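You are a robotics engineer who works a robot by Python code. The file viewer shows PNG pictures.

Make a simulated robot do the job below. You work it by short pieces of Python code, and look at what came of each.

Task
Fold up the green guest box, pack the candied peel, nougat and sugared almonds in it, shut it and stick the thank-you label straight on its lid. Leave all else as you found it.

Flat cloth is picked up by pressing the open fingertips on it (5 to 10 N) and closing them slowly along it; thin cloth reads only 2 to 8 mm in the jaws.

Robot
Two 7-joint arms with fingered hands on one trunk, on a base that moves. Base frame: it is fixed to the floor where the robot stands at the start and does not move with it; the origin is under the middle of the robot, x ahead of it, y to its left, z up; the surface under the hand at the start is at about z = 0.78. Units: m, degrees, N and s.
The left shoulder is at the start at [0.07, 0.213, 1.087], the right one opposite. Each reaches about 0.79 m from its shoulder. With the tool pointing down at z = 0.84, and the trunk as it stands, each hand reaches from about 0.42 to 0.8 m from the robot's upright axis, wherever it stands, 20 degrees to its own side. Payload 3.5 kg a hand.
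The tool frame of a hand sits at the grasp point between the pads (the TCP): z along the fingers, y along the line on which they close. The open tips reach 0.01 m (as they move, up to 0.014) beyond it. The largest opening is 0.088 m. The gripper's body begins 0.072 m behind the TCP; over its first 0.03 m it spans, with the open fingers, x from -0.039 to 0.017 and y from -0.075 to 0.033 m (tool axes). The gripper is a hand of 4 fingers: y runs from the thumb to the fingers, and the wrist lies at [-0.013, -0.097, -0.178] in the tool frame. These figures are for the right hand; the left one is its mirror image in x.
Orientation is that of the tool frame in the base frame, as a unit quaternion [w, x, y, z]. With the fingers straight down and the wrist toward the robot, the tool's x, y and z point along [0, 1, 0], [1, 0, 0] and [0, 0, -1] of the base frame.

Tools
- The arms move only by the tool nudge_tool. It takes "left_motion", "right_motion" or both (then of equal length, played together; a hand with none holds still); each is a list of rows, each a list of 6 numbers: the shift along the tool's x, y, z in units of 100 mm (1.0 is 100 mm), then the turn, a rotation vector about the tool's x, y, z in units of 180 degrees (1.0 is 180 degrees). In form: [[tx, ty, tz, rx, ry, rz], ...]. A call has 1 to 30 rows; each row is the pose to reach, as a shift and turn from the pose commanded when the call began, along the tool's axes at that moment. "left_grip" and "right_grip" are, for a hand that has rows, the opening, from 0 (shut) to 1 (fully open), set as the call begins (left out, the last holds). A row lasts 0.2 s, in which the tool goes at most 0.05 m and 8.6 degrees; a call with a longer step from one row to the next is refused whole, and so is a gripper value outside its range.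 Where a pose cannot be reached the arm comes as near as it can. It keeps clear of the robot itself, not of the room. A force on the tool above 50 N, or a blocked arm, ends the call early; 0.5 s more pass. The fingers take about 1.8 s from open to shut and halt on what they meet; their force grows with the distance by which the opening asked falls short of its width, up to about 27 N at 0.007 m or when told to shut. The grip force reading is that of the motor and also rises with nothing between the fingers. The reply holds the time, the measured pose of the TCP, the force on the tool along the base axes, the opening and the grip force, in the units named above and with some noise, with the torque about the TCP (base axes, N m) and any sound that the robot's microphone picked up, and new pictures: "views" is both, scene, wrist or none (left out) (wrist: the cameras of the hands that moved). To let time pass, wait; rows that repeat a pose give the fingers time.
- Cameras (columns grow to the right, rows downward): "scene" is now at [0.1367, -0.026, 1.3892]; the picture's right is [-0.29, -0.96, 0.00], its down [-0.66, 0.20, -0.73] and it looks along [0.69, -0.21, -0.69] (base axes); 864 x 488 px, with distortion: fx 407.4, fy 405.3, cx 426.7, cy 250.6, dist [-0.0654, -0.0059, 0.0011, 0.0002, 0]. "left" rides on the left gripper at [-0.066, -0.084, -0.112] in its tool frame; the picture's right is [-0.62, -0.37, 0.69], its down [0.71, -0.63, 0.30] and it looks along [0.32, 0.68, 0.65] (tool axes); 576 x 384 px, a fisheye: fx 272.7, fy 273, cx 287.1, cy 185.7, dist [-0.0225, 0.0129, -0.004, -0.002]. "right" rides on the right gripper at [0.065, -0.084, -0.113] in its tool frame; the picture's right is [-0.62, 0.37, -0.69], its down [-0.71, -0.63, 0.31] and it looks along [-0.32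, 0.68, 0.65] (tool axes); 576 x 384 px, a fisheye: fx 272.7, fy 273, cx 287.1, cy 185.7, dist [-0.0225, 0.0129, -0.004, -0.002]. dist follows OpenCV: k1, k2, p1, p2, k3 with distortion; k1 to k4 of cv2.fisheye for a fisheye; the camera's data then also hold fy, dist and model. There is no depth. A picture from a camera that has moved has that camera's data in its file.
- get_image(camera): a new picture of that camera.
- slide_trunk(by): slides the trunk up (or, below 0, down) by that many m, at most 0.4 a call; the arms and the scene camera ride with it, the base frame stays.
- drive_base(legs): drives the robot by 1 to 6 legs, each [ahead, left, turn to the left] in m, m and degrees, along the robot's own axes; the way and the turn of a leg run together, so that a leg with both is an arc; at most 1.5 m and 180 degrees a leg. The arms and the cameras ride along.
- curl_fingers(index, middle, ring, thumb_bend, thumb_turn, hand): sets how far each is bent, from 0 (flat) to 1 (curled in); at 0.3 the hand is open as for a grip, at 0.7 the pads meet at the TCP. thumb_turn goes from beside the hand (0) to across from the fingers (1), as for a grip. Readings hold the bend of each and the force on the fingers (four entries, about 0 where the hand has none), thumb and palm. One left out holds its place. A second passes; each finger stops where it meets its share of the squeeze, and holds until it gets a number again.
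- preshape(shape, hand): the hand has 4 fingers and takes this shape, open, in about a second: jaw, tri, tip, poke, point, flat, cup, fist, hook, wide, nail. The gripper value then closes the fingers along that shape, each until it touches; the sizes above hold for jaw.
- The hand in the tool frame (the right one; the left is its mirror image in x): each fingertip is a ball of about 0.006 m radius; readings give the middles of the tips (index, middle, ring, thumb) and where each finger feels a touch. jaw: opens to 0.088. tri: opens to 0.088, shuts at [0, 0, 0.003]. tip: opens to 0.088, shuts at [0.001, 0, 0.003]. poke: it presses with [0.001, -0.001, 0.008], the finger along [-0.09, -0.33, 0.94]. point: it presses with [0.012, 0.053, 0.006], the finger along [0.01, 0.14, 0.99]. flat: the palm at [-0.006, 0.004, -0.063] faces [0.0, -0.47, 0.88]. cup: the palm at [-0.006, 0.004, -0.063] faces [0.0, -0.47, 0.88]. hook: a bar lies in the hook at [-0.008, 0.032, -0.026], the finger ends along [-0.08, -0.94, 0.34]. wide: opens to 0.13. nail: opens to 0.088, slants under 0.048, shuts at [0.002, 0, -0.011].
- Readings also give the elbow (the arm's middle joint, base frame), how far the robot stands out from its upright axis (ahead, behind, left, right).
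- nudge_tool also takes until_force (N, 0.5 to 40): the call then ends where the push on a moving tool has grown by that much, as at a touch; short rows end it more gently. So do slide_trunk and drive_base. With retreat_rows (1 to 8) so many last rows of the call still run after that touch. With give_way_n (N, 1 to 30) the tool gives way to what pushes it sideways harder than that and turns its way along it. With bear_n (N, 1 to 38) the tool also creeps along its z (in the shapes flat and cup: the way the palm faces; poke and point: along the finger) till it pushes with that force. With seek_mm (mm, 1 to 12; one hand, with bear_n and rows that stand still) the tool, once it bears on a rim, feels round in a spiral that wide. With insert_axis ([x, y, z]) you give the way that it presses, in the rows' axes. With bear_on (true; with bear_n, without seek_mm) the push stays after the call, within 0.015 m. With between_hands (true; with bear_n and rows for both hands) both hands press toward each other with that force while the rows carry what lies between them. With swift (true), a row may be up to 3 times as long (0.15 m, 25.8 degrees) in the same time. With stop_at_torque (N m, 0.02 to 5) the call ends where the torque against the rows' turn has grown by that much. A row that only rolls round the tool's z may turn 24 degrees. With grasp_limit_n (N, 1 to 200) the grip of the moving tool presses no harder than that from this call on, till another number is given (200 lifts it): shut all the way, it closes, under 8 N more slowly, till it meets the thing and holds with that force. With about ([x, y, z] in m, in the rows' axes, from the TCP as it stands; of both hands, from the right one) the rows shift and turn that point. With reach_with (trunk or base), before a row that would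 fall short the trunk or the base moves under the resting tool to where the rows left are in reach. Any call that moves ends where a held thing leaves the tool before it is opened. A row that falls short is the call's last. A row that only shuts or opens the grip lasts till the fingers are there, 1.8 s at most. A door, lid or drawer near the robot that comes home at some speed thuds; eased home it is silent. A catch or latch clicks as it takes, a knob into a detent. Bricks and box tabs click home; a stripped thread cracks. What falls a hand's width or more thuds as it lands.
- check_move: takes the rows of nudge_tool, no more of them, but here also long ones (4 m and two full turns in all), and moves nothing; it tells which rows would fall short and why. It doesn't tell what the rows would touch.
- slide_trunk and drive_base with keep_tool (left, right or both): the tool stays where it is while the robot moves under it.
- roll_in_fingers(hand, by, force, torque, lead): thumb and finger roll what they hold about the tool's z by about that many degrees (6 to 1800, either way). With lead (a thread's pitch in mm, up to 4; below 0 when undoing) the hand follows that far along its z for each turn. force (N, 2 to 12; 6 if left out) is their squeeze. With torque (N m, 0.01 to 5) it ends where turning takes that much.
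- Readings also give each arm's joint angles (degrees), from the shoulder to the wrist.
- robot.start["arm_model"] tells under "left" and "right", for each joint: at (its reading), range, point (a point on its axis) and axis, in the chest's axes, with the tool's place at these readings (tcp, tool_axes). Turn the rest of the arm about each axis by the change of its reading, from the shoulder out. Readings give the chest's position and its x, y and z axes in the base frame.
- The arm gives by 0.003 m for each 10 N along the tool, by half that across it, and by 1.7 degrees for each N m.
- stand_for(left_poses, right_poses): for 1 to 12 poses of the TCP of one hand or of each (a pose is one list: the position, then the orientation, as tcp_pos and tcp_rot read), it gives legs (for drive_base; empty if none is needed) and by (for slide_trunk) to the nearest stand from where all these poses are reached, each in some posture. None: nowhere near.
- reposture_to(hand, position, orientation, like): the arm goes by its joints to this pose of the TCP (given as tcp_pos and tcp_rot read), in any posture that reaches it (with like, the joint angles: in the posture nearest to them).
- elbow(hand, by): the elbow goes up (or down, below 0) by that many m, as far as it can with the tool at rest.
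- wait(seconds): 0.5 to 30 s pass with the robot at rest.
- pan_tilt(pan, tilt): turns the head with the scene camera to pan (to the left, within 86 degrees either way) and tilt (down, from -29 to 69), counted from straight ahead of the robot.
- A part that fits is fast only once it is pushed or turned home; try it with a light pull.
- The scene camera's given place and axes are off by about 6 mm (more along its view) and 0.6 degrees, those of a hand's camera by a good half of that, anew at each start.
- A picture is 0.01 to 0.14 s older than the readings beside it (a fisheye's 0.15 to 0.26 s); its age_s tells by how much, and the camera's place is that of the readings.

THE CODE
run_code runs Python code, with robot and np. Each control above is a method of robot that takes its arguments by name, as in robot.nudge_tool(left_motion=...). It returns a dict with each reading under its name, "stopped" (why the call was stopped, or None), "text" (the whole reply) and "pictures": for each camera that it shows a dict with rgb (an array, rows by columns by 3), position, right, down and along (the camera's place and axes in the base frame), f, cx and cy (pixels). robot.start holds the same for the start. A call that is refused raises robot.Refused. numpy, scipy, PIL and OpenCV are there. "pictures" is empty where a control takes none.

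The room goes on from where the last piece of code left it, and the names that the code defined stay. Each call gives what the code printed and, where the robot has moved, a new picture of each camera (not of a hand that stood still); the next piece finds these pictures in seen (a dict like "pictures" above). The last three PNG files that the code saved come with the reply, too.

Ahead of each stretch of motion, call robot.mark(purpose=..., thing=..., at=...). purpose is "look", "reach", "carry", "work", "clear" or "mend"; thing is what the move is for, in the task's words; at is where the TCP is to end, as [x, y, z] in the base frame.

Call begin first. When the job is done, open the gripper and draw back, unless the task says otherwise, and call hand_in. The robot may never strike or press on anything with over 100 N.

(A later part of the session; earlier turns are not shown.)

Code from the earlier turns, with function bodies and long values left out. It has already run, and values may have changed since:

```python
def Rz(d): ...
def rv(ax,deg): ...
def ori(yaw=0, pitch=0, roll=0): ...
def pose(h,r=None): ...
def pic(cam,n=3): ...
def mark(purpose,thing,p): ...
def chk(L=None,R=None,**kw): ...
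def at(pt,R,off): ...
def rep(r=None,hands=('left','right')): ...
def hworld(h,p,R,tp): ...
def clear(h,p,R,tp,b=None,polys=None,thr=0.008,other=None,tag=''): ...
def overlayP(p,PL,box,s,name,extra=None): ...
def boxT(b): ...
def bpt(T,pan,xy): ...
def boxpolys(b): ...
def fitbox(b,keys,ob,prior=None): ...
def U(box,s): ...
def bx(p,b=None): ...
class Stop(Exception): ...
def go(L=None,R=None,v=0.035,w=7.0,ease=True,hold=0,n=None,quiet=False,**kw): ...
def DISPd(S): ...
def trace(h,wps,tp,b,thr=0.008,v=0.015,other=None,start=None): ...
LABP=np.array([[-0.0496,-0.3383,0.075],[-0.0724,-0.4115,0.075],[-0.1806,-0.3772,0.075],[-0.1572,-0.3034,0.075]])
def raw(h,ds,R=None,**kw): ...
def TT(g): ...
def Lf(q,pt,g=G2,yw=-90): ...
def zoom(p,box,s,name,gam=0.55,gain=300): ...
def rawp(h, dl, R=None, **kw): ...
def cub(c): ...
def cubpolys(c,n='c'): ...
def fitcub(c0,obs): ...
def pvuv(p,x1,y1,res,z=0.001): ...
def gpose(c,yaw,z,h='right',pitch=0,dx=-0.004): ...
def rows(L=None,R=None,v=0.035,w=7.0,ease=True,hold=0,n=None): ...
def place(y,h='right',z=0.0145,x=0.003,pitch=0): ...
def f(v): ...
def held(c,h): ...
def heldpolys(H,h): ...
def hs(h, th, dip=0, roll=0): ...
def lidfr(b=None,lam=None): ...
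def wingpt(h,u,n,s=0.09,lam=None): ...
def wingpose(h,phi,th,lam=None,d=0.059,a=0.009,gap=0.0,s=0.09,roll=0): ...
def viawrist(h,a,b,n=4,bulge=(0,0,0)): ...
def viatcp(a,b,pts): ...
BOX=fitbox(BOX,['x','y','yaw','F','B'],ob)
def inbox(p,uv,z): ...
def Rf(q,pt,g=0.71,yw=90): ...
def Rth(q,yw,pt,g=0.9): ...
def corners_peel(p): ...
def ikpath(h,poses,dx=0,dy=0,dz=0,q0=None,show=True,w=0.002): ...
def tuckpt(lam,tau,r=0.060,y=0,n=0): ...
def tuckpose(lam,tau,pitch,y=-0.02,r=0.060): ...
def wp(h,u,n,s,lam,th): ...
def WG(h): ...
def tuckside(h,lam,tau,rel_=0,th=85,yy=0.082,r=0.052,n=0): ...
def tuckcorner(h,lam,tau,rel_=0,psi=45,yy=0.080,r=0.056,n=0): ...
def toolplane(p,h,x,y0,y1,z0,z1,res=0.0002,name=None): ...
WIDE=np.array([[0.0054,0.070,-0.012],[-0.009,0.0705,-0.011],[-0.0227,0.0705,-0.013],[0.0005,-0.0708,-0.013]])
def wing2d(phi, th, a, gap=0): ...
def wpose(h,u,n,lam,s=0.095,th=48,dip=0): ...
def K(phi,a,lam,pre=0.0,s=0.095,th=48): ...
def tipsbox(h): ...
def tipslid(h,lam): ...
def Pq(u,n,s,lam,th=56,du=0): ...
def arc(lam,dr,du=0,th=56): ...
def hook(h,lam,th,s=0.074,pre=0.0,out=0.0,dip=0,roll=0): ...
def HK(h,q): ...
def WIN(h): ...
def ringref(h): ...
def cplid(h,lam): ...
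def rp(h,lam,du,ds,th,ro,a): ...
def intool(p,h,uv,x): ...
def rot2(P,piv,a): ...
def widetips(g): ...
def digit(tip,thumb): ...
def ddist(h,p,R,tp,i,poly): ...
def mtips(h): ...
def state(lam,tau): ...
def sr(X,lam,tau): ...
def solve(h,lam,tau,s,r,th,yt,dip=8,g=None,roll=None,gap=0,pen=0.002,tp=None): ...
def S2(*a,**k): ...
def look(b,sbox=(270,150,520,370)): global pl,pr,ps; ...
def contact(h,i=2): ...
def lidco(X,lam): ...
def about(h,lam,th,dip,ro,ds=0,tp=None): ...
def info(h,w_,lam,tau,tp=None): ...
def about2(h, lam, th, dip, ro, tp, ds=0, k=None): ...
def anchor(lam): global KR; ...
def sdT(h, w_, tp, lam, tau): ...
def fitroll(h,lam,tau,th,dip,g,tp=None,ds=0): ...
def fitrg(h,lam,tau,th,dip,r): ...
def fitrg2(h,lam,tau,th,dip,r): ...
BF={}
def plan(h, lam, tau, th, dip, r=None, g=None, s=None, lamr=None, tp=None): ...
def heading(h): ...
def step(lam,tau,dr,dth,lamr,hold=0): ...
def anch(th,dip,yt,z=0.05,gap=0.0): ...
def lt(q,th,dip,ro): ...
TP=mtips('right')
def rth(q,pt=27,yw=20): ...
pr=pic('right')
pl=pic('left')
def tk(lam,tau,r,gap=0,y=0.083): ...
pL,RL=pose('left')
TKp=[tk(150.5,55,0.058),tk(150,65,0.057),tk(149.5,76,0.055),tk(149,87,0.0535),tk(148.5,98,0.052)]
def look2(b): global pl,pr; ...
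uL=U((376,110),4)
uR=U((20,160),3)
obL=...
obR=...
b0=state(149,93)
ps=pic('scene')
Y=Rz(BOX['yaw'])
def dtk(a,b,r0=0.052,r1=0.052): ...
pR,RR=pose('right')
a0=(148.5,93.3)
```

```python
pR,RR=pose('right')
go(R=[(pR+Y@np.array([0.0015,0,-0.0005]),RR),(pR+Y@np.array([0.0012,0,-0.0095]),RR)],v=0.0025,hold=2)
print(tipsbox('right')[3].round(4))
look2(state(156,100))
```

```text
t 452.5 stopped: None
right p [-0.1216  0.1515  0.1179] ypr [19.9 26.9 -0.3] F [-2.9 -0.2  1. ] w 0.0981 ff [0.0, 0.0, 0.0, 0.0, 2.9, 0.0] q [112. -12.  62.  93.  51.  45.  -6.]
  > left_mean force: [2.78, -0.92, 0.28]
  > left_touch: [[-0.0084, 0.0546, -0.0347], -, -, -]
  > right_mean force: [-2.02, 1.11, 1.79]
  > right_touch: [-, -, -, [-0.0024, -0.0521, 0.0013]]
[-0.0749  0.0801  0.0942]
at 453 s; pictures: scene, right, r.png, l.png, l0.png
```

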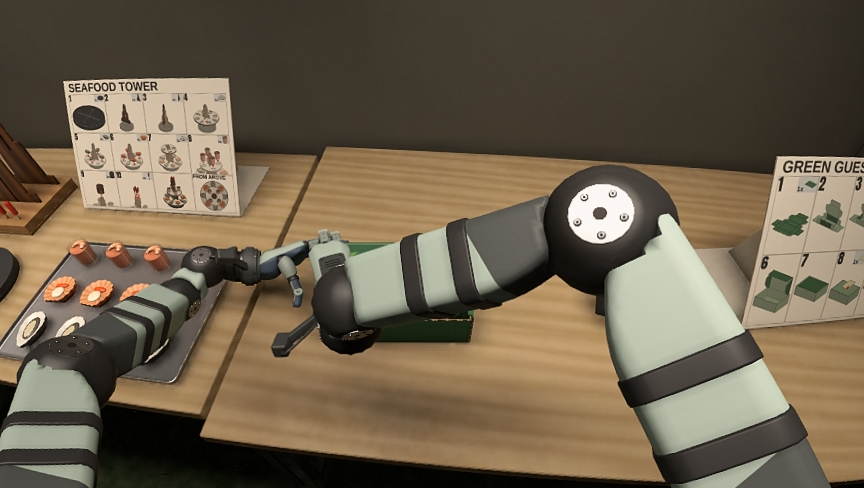

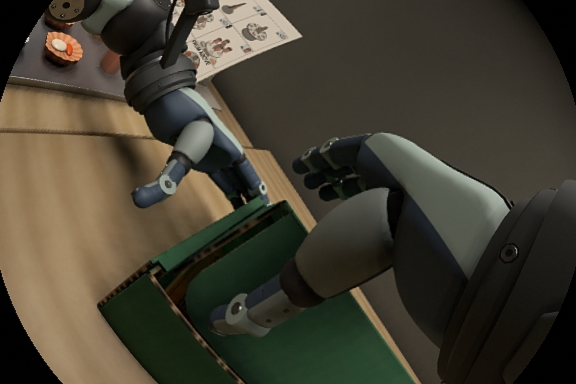

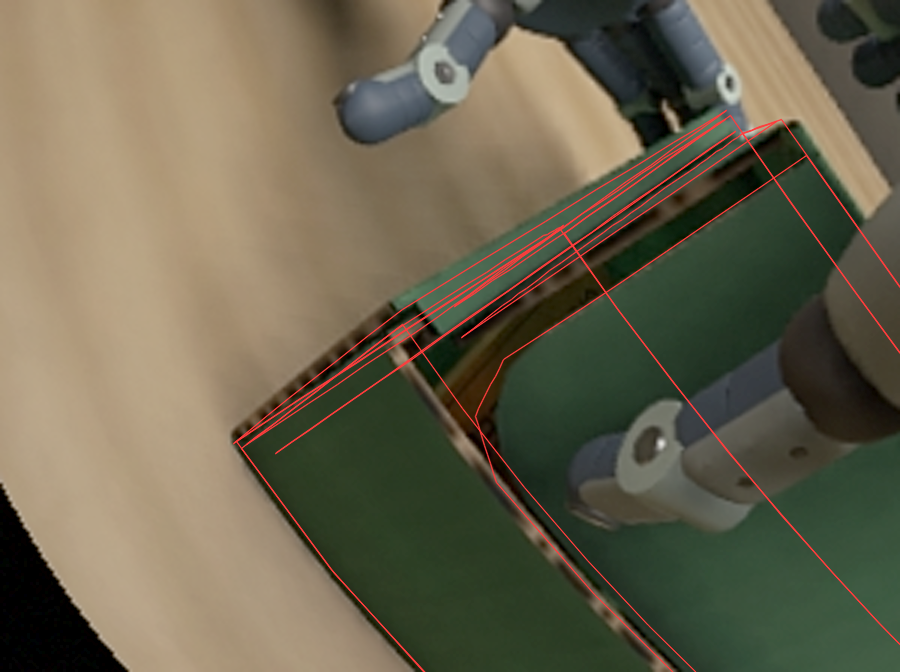

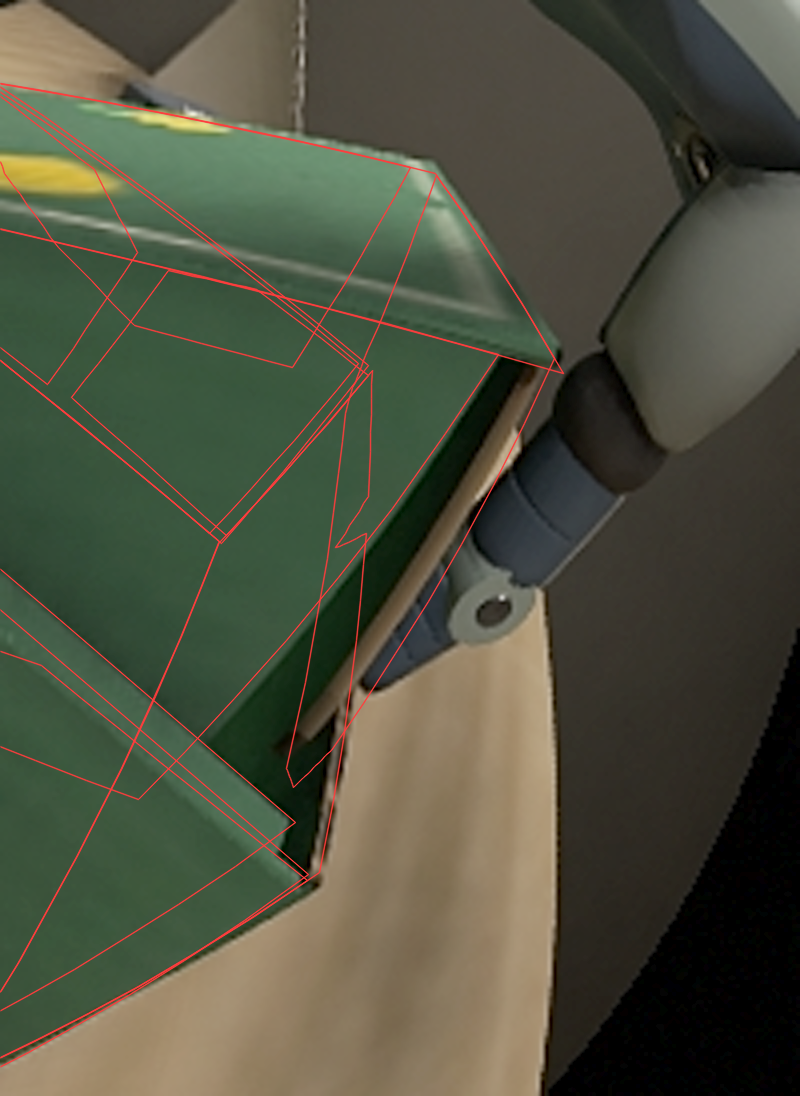

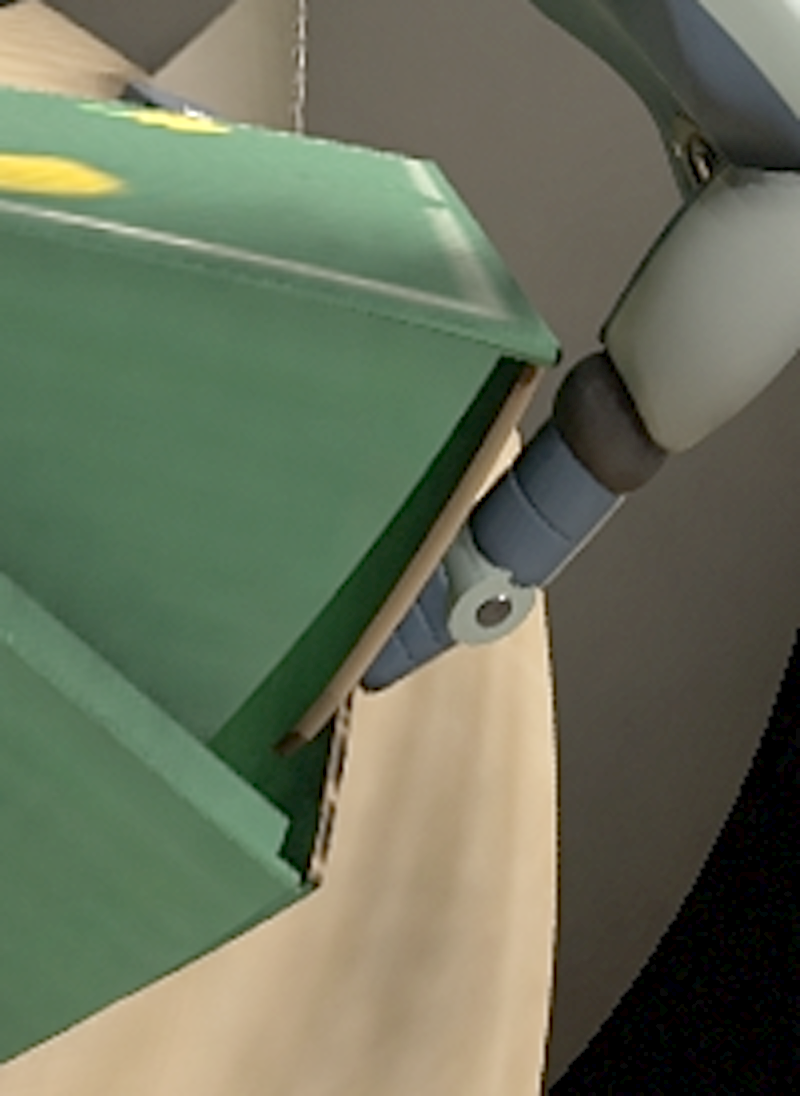

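```python
pR,RR=pose('right')
def press(lam,gap=0,s=0.118,y=0.035,pt=14): 
    H,es,en=lidfr(lam=lam);return at(bx(H+s*es-(0.0075+gap)*en+[0,y,0]),Y@ori(12,pt),TP[1])
a1=(pR+Y@np.array([-0.0012,0,-0.0045]),RR);a2=(pR+Y@np.array([-0.010,0,-0.003]),RR)
PR=press(157,0.008)
wps=[a2]+viatcp(a2,PR,[a2[0]+Y@np.array([-0.022,-0.012,0.008])])
trace('right',wps,TP,state(157,98),thr=0.008,start=a1)
for lam in (165,173,181): clear('right',*press(lam),TP,state(lam,90),thr=0.015,other=('left',*pose('left'),WIDE))
go(R=[a1],v=0.002,quiet=True)
mark('work','lid of the green guest box',press(180)[0])
go(R=wps,v=0.010,w=4)
look2(state(157,98))
```

```text
0.25 right thbT-tuck -3, thbT-F 2
0.50 right thbT-tuck -1, thbT-F 2
0.75 right thbT-tuck 1, thbT-F 3
1.00 right thbT-tuck 3, thbT-F 4
1.25 right 
1.50 right 
1.75 right 
2.00 right 
2.25 right 
2.50 right 
2.75 right 
3.00 right idxT-lid 8, midT-lid 8
 right midT-lid -0, idxT-lid 0, rngT-lid 4
 right midT-lid -0, idxT-lid 1, rngT-lid 4
 right midT-lid -0, idxT-lid 2, rngT-lid 3
t 456.3 stopped: None
right p [-0.1697  0.0866  0.126 ] ypr [12.1 14.2  0.3] F [ 0.4  0.1 -0.1] w 0.0972 ff [0.0, 0.0, 0.0, 0.0, 0.1, 0.0] q [116.  -5.  70. 106.  69.  32.  10.]
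at 456 s; pictures: scene, right, r.png, l.png, l0.png
```

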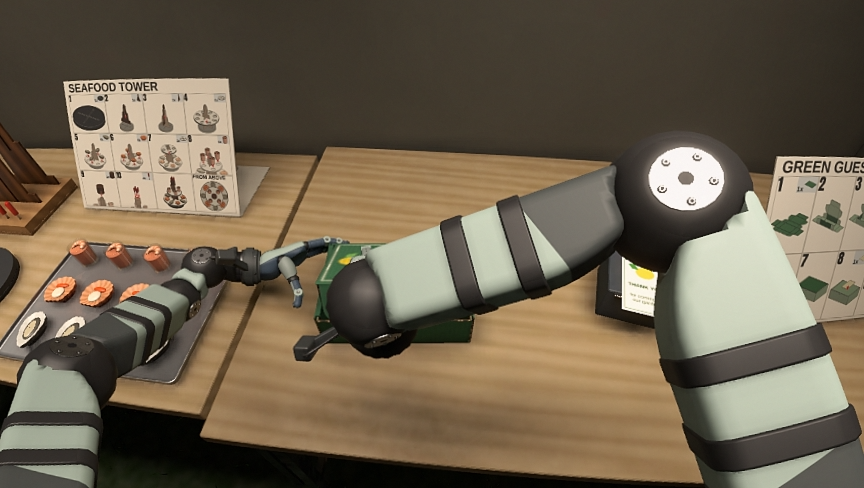

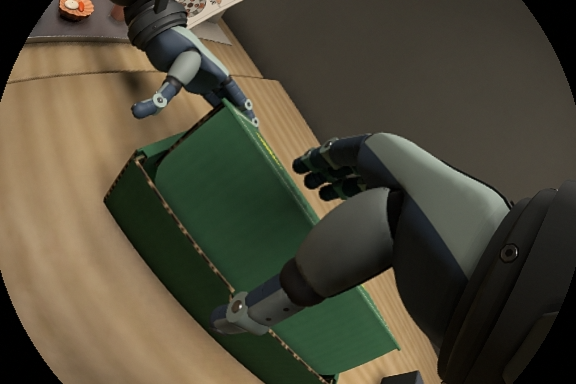

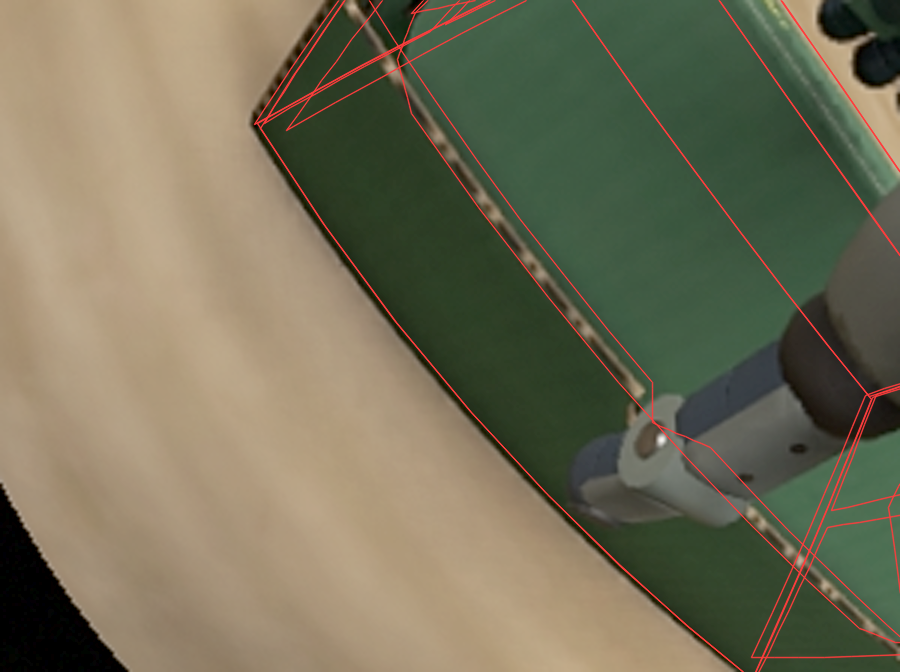

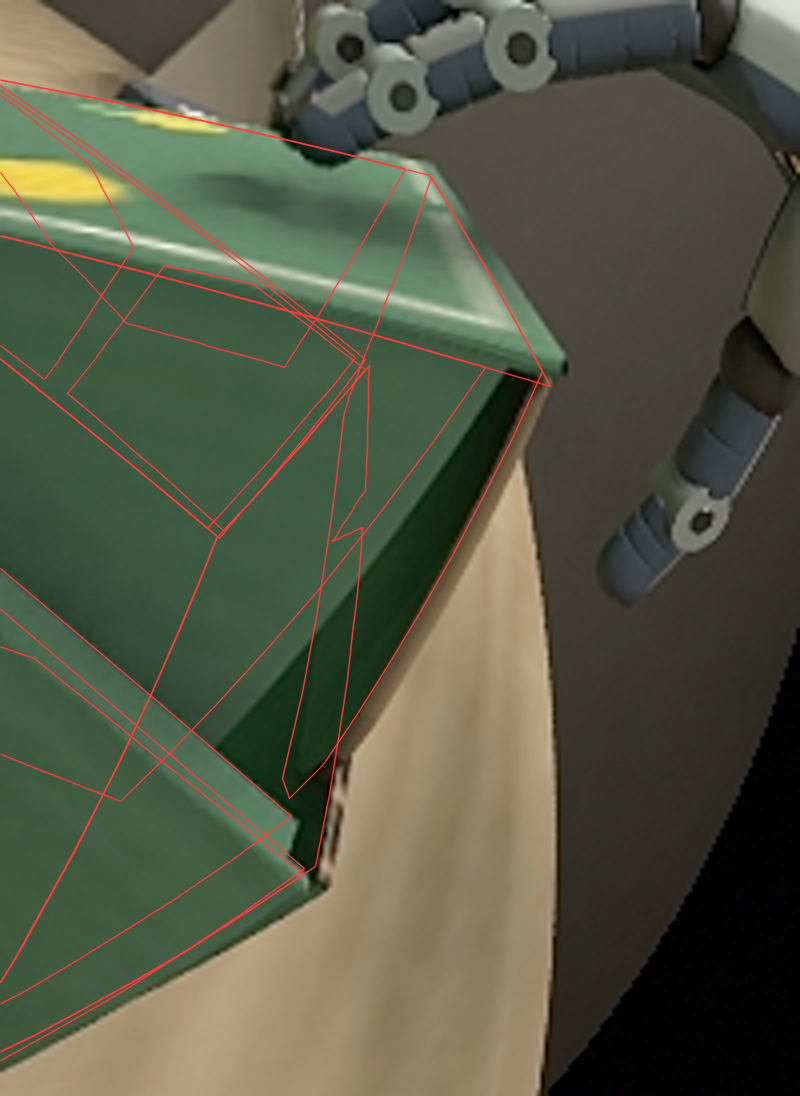

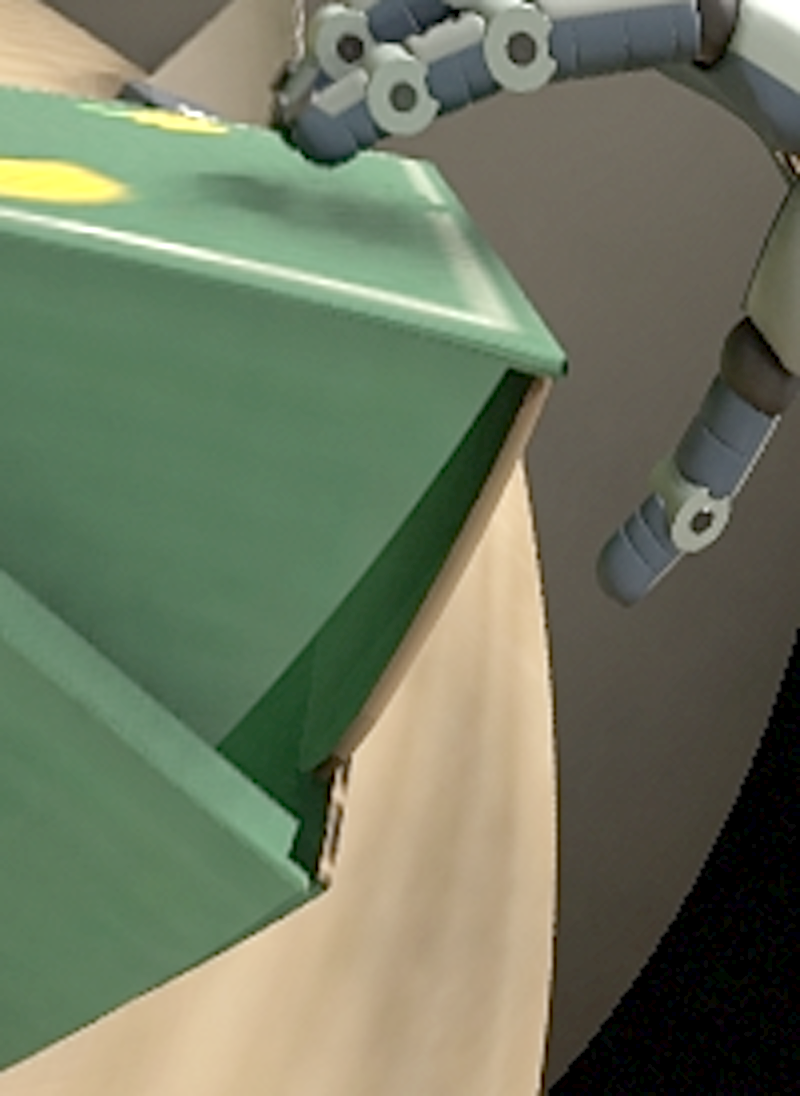

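```python
try:
    go(R=[press(157),press(163,s=0.1175),press(169,s=0.117),press(175,s=0.1165),press(180,s=0.116)],v=0.006,until_force=14,hold=2)
except Stop as e: print('STOP',e)
print(tipsbox('right').round(4))
pr=pic('right');pl=pic('left');b=state(179,90)
overlayP(pr,boxpolys(b),(60,60,460,384),3,'r.png');overlayP(pl,boxpolys(b),(200,110,576,384),3,'l.png');zoom(pl,(200,110,576,384),3,'l0.png',gam=0.6,gain=300)
```

```text
t 459.6 stopped: None
right p [-0.1895  0.0845  0.0792] ypr [11.9 14.2 -0.2] F [0.1 0.7 1. ] w 0.0971 ff [0.1, 1.4, 0.0, 0.0, 0.0, 0.0] q [112.  -9.  65. 108.  70.  38.  17.]
  > left_mean force: [0.33, -0.23, 0.12]
  > right_mean force: [-0.24, 0.28, 2.0]
  > right_touch: [-, [-0.0074, 0.0562, 0.0055], -, -]
[[-0.0437  0.047   0.0936]
 [-0.04    0.0336  0.0918]
 [-0.0379  0.0198  0.0956]
 [-0.1477  0.0195  0.0665]]
at 460 s; pictures: scene, right, r.png, l.png, l0.png
```

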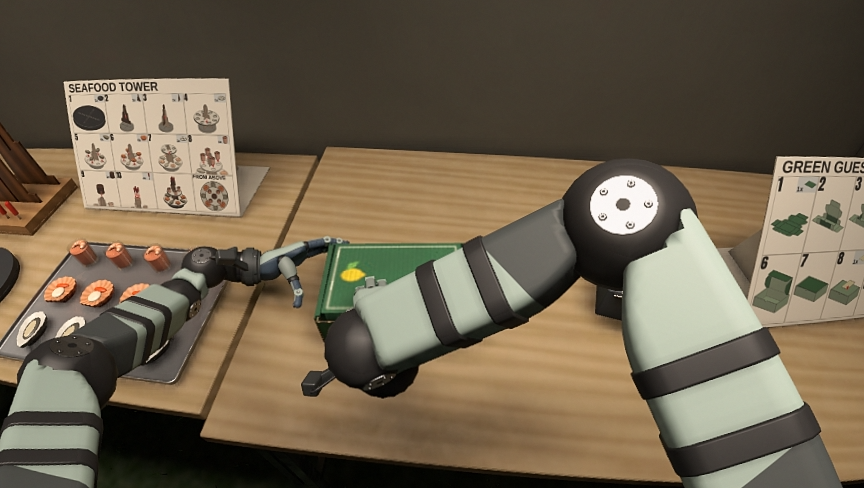

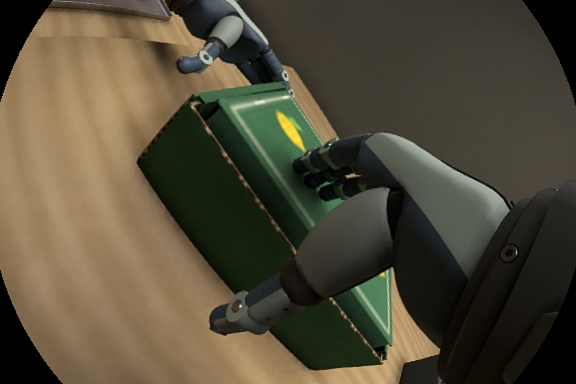

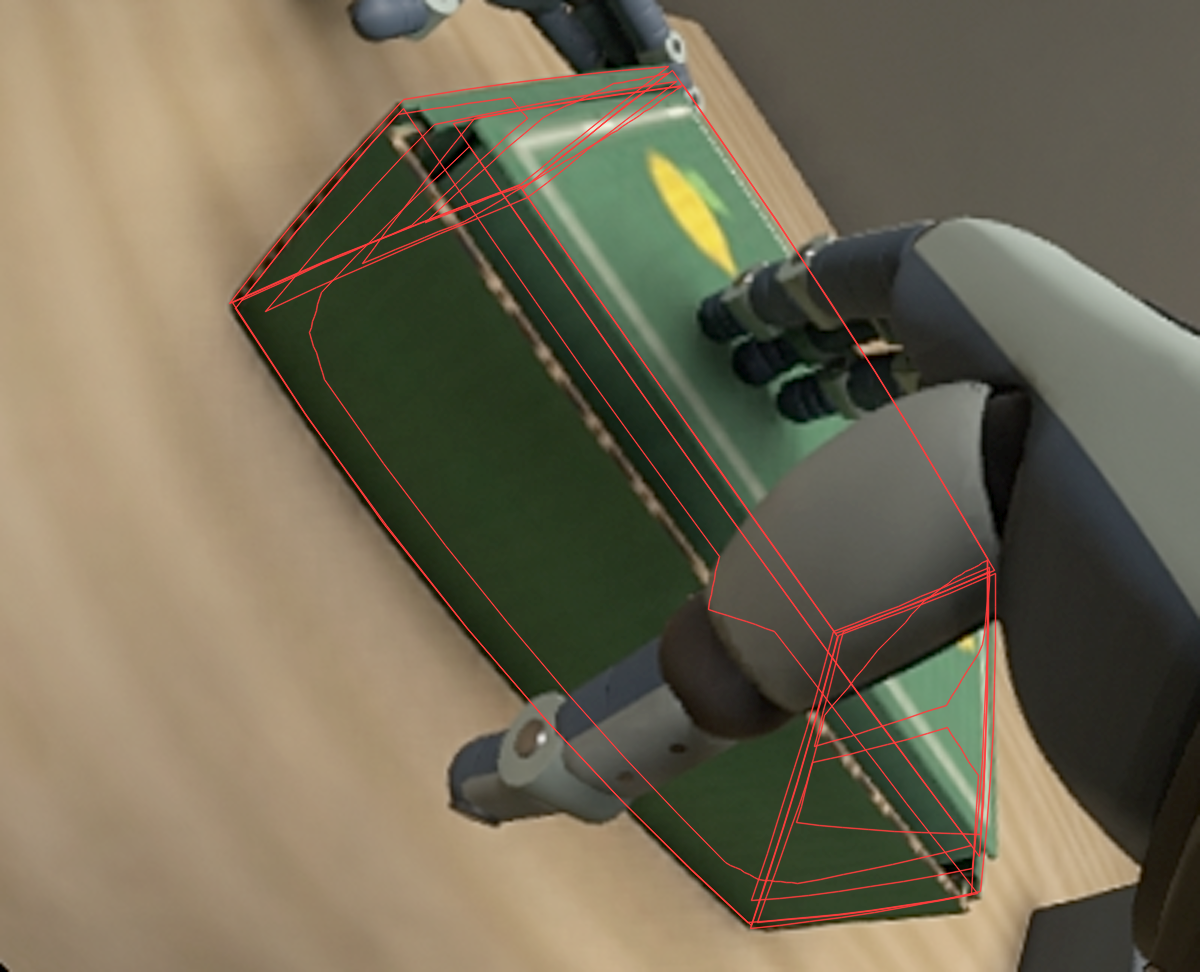

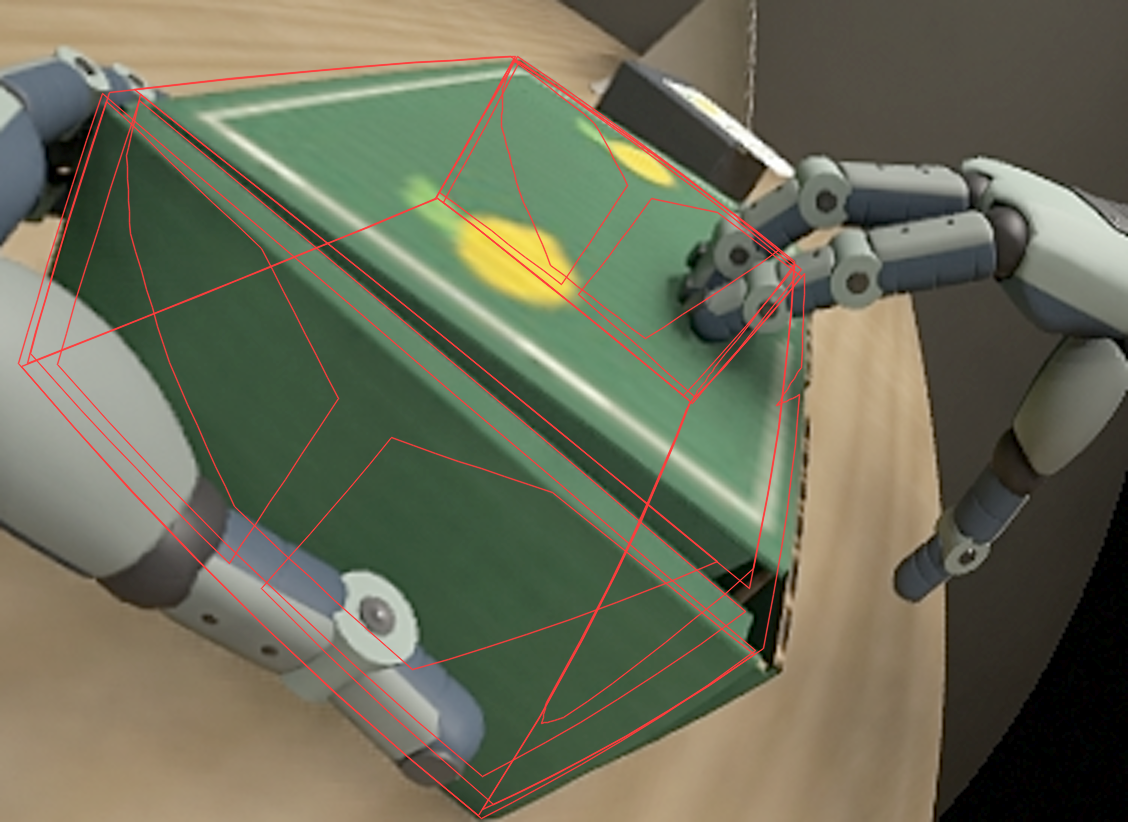

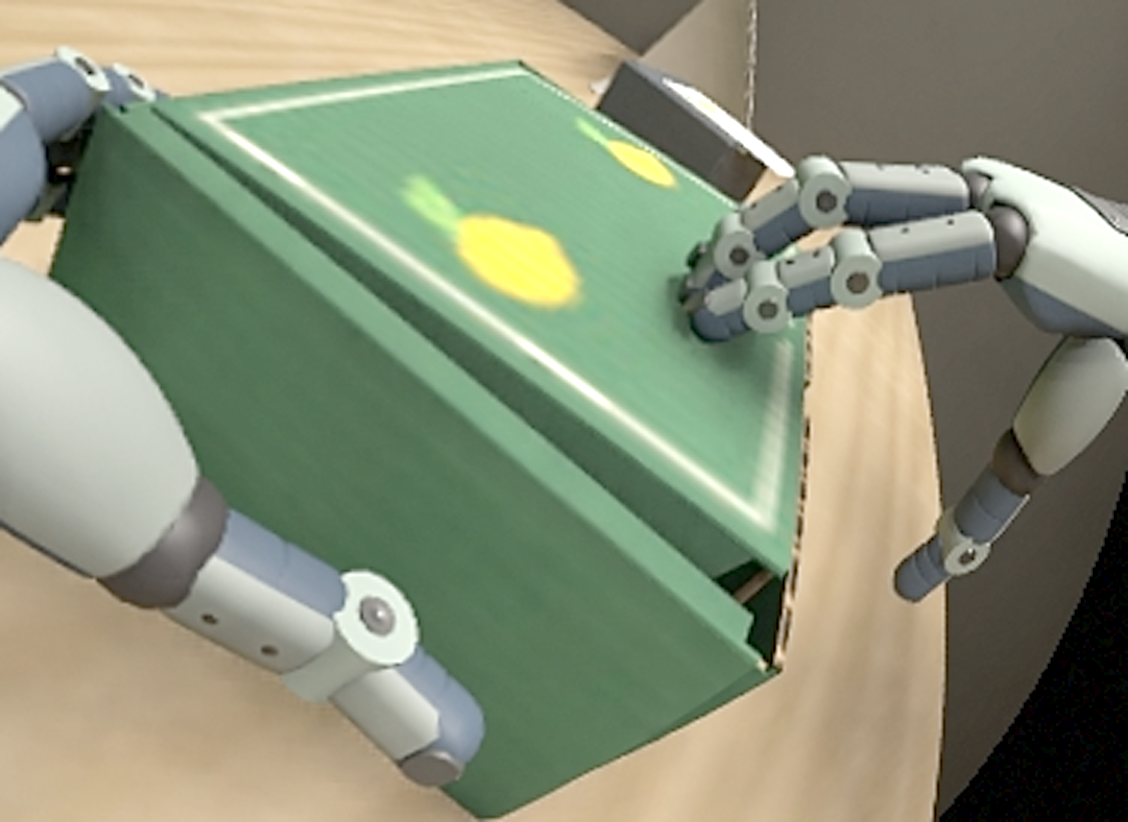

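```python
try:
    r=raw('right',[[0,0,-0.0015*i] for i in range(1,10)],until_force=5)
except Stop as e: print('STOP',e)
print(tipsbox('right').round(4))
pr=pic('right');pl=pic('left');b=state(181,90)
zoom(pr,(60,60,460,384),3,'r.png',gam=0.6,gain=300);zoom(pl,(200,110,576,384),3,'l0.png',gam=0.6,gain=300)
```

```text
t 461.7 stopped: None
right p [-0.19    0.0851  0.0689] ypr [11.8 14.6 -0.1] F [-1.8 -0.7  4.9] w 0.0977 ff [0.0, 5.0, 0.1, 0.0, 0.1, 0.0] q [110. -10.  63. 107.  70.  39.  18.]
  > left_touch: [[-0.0079, 0.0513, -0.0357], -, -, -]
  > right_touch: [-, [-0.0086, 0.0578, 0.0056], -, -]
[[-0.0444  0.0474  0.0837]
 [-0.0406  0.0332  0.0828]
 [-0.0387  0.0202  0.0857]
 [-0.1482  0.0201  0.0558]]
at 462 s; pictures: scene, right, r.png, l0.png
```

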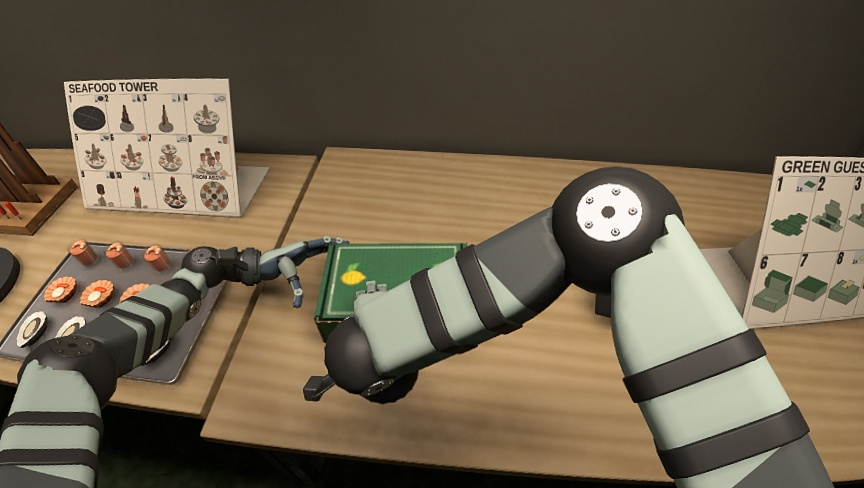

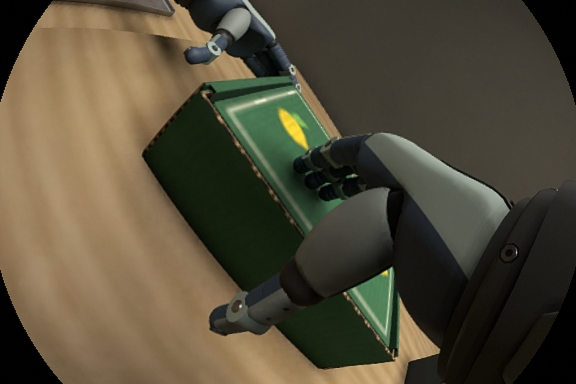

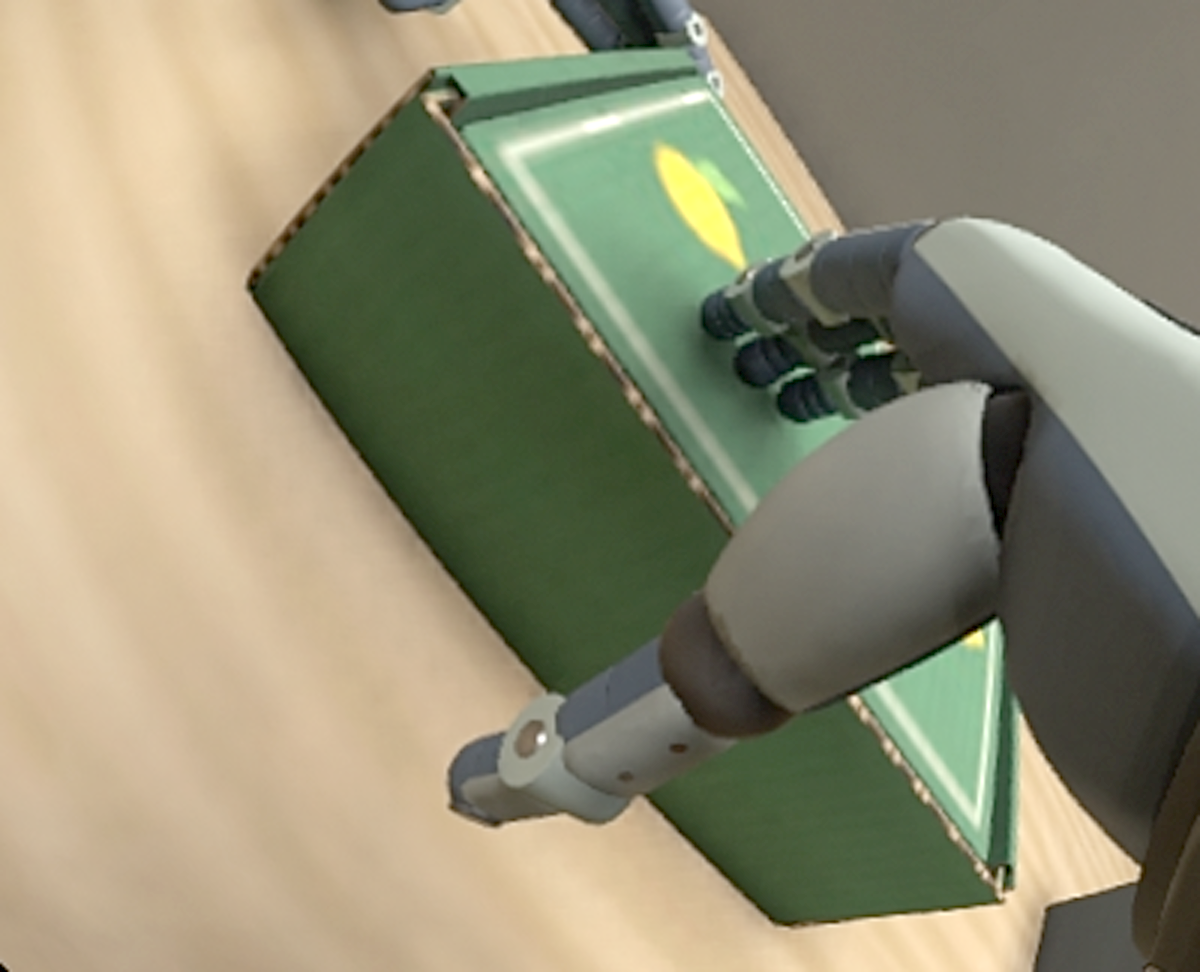

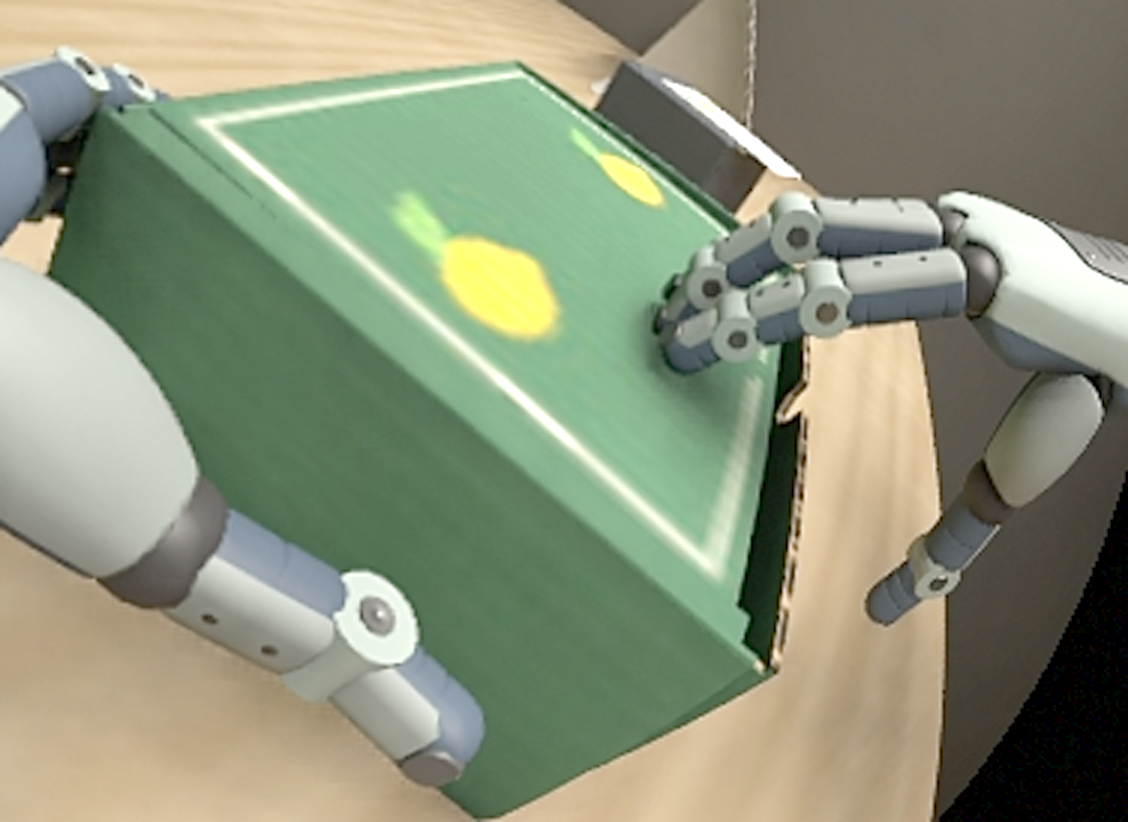

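```python
def pup(head,dip=0,roll=0):
    # right hand palm up: fingers along heading (deg, B), dip>0 points them down, thumb on top
    R0=np.c_[[0,-1,0],[0,0,-1],[1,0,0]]
    return Rz(head)@rv([0,1,0],dip or 1e-9)@rv([1,0,0],roll or 1e-9)@R0
print(LABP)
LC=np.mean(np.array(LABP)[2:4],axis=0);la=np.radians(-17.7);LA=np.array([np.cos(la),np.sin(la),0])
pin=np.array([LC[0],LC[1],0.075])+0.014*LA
q0=[70,45,75,100,-40,20,-60]
for rel_ in (0,20,35):
    print('rel',rel_)
    hd=-17.7+rel_
    P=[(pin-0.06*LA+[0,0,0.01],hs('right',25,10)),(pin-0.05*LA,pup(hd,8,-45)),(pin,pup(hd,8)),(pin+[0,0.15,0.08],pup(hd+10,12)),(bx([-0.045,0,0.108]),pup(BOX['yaw']+rel_,22))]
    ikpath('right',P[1:],q0=[70,40,75,110,-40,40,20])
    ikpath('right',P[1:],q0=[70,10,10,110,20,20,100])
```

```text
[[-0.0496 -0.3383  0.075 ]
 [-0.0724 -0.4115  0.075 ]
 [-0.1806 -0.3772  0.075 ]
 [-0.1572 -0.3034  0.075 ]]
rel 0
r [-0.203 -0.329  0.075] [ 72  62  65 132 -32 108  42] err 0.0 0.0 elbow [-0.43 -0.46  0.26] sw 0.293
r [-0.156 -0.345  0.075] [ 17  40 145 124 -82  93 -21] err 0.005 2.3 elbow [-0.49 -0.39  0.1 ] sw 0.311
r [-0.156 -0.195  0.155] [ 29  29 144 133 -31 113  19] err 0.0 0.1 elbow [-0.43 -0.34  0.1 ] sw 0.285
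r [-0.14   0.053  0.108] [ 44  -4 121  99 -26 112  35] err 0.0 0.0 elbow [-0.37 -0.16  0.12] sw 0.424
r [-0.203 -0.329  0.075] [114  39  38 129  82  47 170] err 0.026 11.9 elbow [-0.35 -0.38  0.39] sw 0.294
r [-0.156 -0.345  0.075] [116  61  42 126  49  47 161] err 0.0 0.0 elbow [-0.43 -0.46  0.37] sw 0.312
r [-0.156 -0.195  0.155] [ 99  50  89 130  82  31 170] err 0.015 7.0 elbow [-0.37 -0.42  0.35] sw 0.291
r [-0.14   0.053  0.108] [ 95  -1  88  85  82  22 170] err 0.02 6.9 elbow [-0.29 -0.17  0.34] sw 0.436
rel 20
r [-0.203 -0.329  0.075] [ 86  76  54 137  -5  82  54] err 0.0 0.0 elbow [-0.49 -0.49  0.29] sw 0.269
r [-0.156 -0.345  0.075] [ 98  83  64 125  32  33 112] err 0.0 0.0 elbow [-0.52 -0.5   0.31] sw 0.32
r [-0.156 -0.195  0.155] [114  56  69 134  62  27 151] err 0.0 0.0 elbow [-0.41 -0.44  0.39] sw 0.278
r [-0.14   0.053  0.108] [105   5  75 101  66  18 166] err 0.0 0.0 elbow [-0.3  -0.21  0.39] sw 0.398
r [-0.203 -0.329  0.075] [ 92  75  46 137  -9  82  53] err 0.0 0.0 elbow [-0.49 -0.49  0.3 ] sw 0.269
r [-0.156 -0.345  0.075] [105  83  55 125  31  33 112] err 0.0 0.0 elbow [-0.52 -0.5   0.32] sw 0.32
r [-0.156 -0.195  0.155] [120  54  62 134  57  27 152] err 0.0 0.0 elbow [-0.41 -0.44  0.4 ] sw 0.278
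r [-0.14   0.053  0.108] [109   3  71 102  63  16 168] err 0.0 0.0 elbow [-0.3 -0.2  0.4] sw 0.398
rel 35
r [-0.203 -0.329  0.075] [ 65  87  69 136 -24  58  24] err 0.0 0.0 elbow [-0.55 -0.5   0.29] sw 0.271
r [-0.156 -0.345  0.075] [ 80  89  83 120  29  15  93] err 0.0 0.0 elbow [-0.55 -0.5   0.31] sw 0.342
r [-0.156 -0.195  0.155] [ 97  68  88 131  58  18 122] err 0.0 0.0 elbow [-0.45 -0.47  0.34] sw 0.292
r [-0.14   0.053  0.108] [ 96  14  86 103  67  20 142] err 0.0 0.0 elbow [-0.29 -0.25  0.35] sw 0.392
r [-0.203 -0.329  0.075] [101  86  32 136 -26  58  25] err 0.0 0.0 elbow [-0.54 -0.5   0.3 ] sw 0.271
r [-0.156 -0.345  0.075] [116  88  45 120  28  15  93] err 0.0 0.0 elbow [-0.55 -0.5   0.31] sw 0.342
r [-0.156 -0.195  0.155] [126  63  53 131  43  16 124] err 0.0 0.0 elbow [-0.45 -0.46  0.39] sw 0.292
r [-0.14   0.053  0.108] [112  10  66 106  50  12 150] err 0.0 0.0 elbow [-0.31 -0.23  0.41] sw 0.392
at 462 s; pictures: none, as the robot has not moved
```

```python
REL=27;hd=-17.7+REL
GR=(np.array([LC[0],LC[1],0.075])+0.016*LA+np.array([-LA[1],LA[0],0])*-0.004,pup(hd,3))
PG=(GR[0]-0.05*LA+[0,0,0.003],GR[1])
p0,R0=pose('right');u1=(p0+[0,0,0.03],R0);u2=(p0+[-0.01,-0.03,0.07],R0)
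mid=(np.array([-0.20,-0.17,0.175]),hs('right',22,22))
wr=[u1,u2]+viawrist('right',u2,mid,4)+viawrist('right',mid,(PG[0]+[-0.01,0.01,0.015],PG[1]),4)+[PG]
T3=widetips(0.33)
for i,w_ in enumerate(wr):
    S_=hworld('right',*w_,widetips(0.6) if i<3 else T3)[0];clear('right',*w_,widetips(0.75) if i<3 else T3,state(181,90),thr=0.015,tag='%d disp %.3f'%(i,DISPd(S_).min()))
ikpath('right',wr+[GR])
pL,RL=pose('left');LW=(bx([0.03,0.125,0.15]),Y@ori(-68,32))
l1=(pL+Y@np.array([0.012,0.008,0.004]),RL);l2=(pL+Y@np.array([0.014,0.03,0.06]),RL)
wl=[l1,l2]+viawrist('left',l2,LW,3,(0,0,0.02))
for i,w_ in enumerate(wl): clear('left',*w_,WIDE,state(181,90),thr=0.015,tag=str(i))
ikpath('left',wl+[(bx([0.03,-0.005,0.088]),LW[1]),(bx([-0.05,-0.04,0.088]),LW[1])])
chk(L=wl,R=wr,v=0.042,w=8)
```

```text
0 disp 0.360 right 
1 disp 0.339 right 
2 disp 0.289 right 
3 disp 0.234 right 
4 disp 0.175 right 
5 disp 0.123 right 
6 disp 0.081 right 
7 disp 0.052 right 
8 disp 0.040 right 
9 disp 0.036 right 
10 disp 0.024 right 
r [-0.19   0.085  0.099] [114  -8  67 108  71  36  17] err 0.0 0.0 elbow [-0.32 -0.14  0.42] sw 0.373
r [-0.2    0.055  0.139] [120  -2  70 117  74  32  19] err 0.0 0.0 elbow [-0.32 -0.17  0.46] sw 0.339
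r [-0.191  0.018  0.152] [122  -2  65 126  82  40  56] err 0.0 0.0 elbow [-0.33 -0.17  0.46] sw 0.304
r [-0.186 -0.034  0.165] [133 -13  49 135  82  41 102] err 0.0 0.0 elbow [-0.37 -0.12  0.5 ] sw 0.272
r [-0.188 -0.098  0.174] [136 -21  38 142  82  40 140] err 0.004 1.9 elbow [-0.38 -0.09  0.5 ] sw 0.246
r [-0.2   -0.17   0.175] [133 -21  30 142  82  35 166] err 0.022 4.3 elbow [-0.37 -0.09  0.48] sw 0.245
r [-0.204 -0.218  0.149] [125   2  27 142  82  51 170] err 0.028 3.0 elbow [-0.33 -0.21  0.47] sw 0.245
r [-0.208 -0.259  0.125] [ 89  62  78 142  82  66 123] err 0.021 0.3 elbow [-0.42 -0.46  0.31] sw 0.245
r [-0.211 -0.293  0.106] [ 79  88  81 142  31  51  87] err 0.005 0.5 elbow [-0.55 -0.5   0.31] sw 0.246
r [-0.213 -0.324  0.093] [ 78  97  78 138  20  32  95] err 0.0 0.0 elbow [-0.59 -0.51  0.31] sw 0.266
r [-0.203 -0.334  0.078] [ 77  96  76 134  15  30  92] err 0.0 0.0 elbow [-0.59 -0.51  0.31] sw 0.285
r [-0.155 -0.349  0.075] [ 79  89  78 123  18  26  95] err 0.0 0.0 elbow [-0.55 -0.5   0.31] sw 0.33
0 left idxT-B 9, idxT-eBL 11, idxT-lid 11, midT-B 11, idxT-sL 11, idx-sL 12, idx-B 13, idx-eBL 13, idxT-wL 13
1 left 
2 left 
3 left 
4 left 
l [-0.068  0.177  0.063] [ 70  33  70  35 -31 -69  -8] err 0.0 0.0 elbow [-0.34  0.36  0.22] sw 0.571
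l [-0.065  0.199  0.119] [ 78  40  66  43 -32 -69  -3] err 0.0 0.0 elbow [-0.35  0.38  0.25] sw 0.561
l [-0.075  0.189  0.14 ] [ 94  43  46  58 -38 -56 -22] err 0.0 0.0 elbow [-0.35  0.4   0.31] sw 0.532
l [-0.073  0.183  0.149] [106  42  31  68 -41 -46 -44] err 0.0 0.0 elbow [-0.36  0.4   0.36] sw 0.509
l [-0.065  0.178  0.15 ] [114  39  21  75 -44 -35 -67] err 0.0 0.0 elbow [-0.36  0.39  0.39] sw 0.49
l [-0.065  0.048  0.088] [105  24  26  78 -40 -17 -71] err 0.0 0.0 elbow [-0.31  0.32  0.36] sw 0.484
l [-0.145  0.013  0.088] [112  25  23 102 -38  -2 -80] err 0.0 0.0 elbow [-0.32  0.33  0.4 ] sw 0.409
Traceback (most recent call last):
  File "code214", line 16, in <module>
    chk(L=wl,R=wr,v=0.042,w=8)
    ~~~^^^^^^^^^^^^^^^^^^^^^^^
  File "code14", line 3, in chk
    r=robot.check_move(**rows(L,R,**kw));t=[l for l in r['text'].split('\n') if 'fingertips at' not in l];print(' | '.join(t));return r
Refused: the rows must be a list of 1 to 30 entries
at 462 s; pictures: none, as the robot has not moved
```

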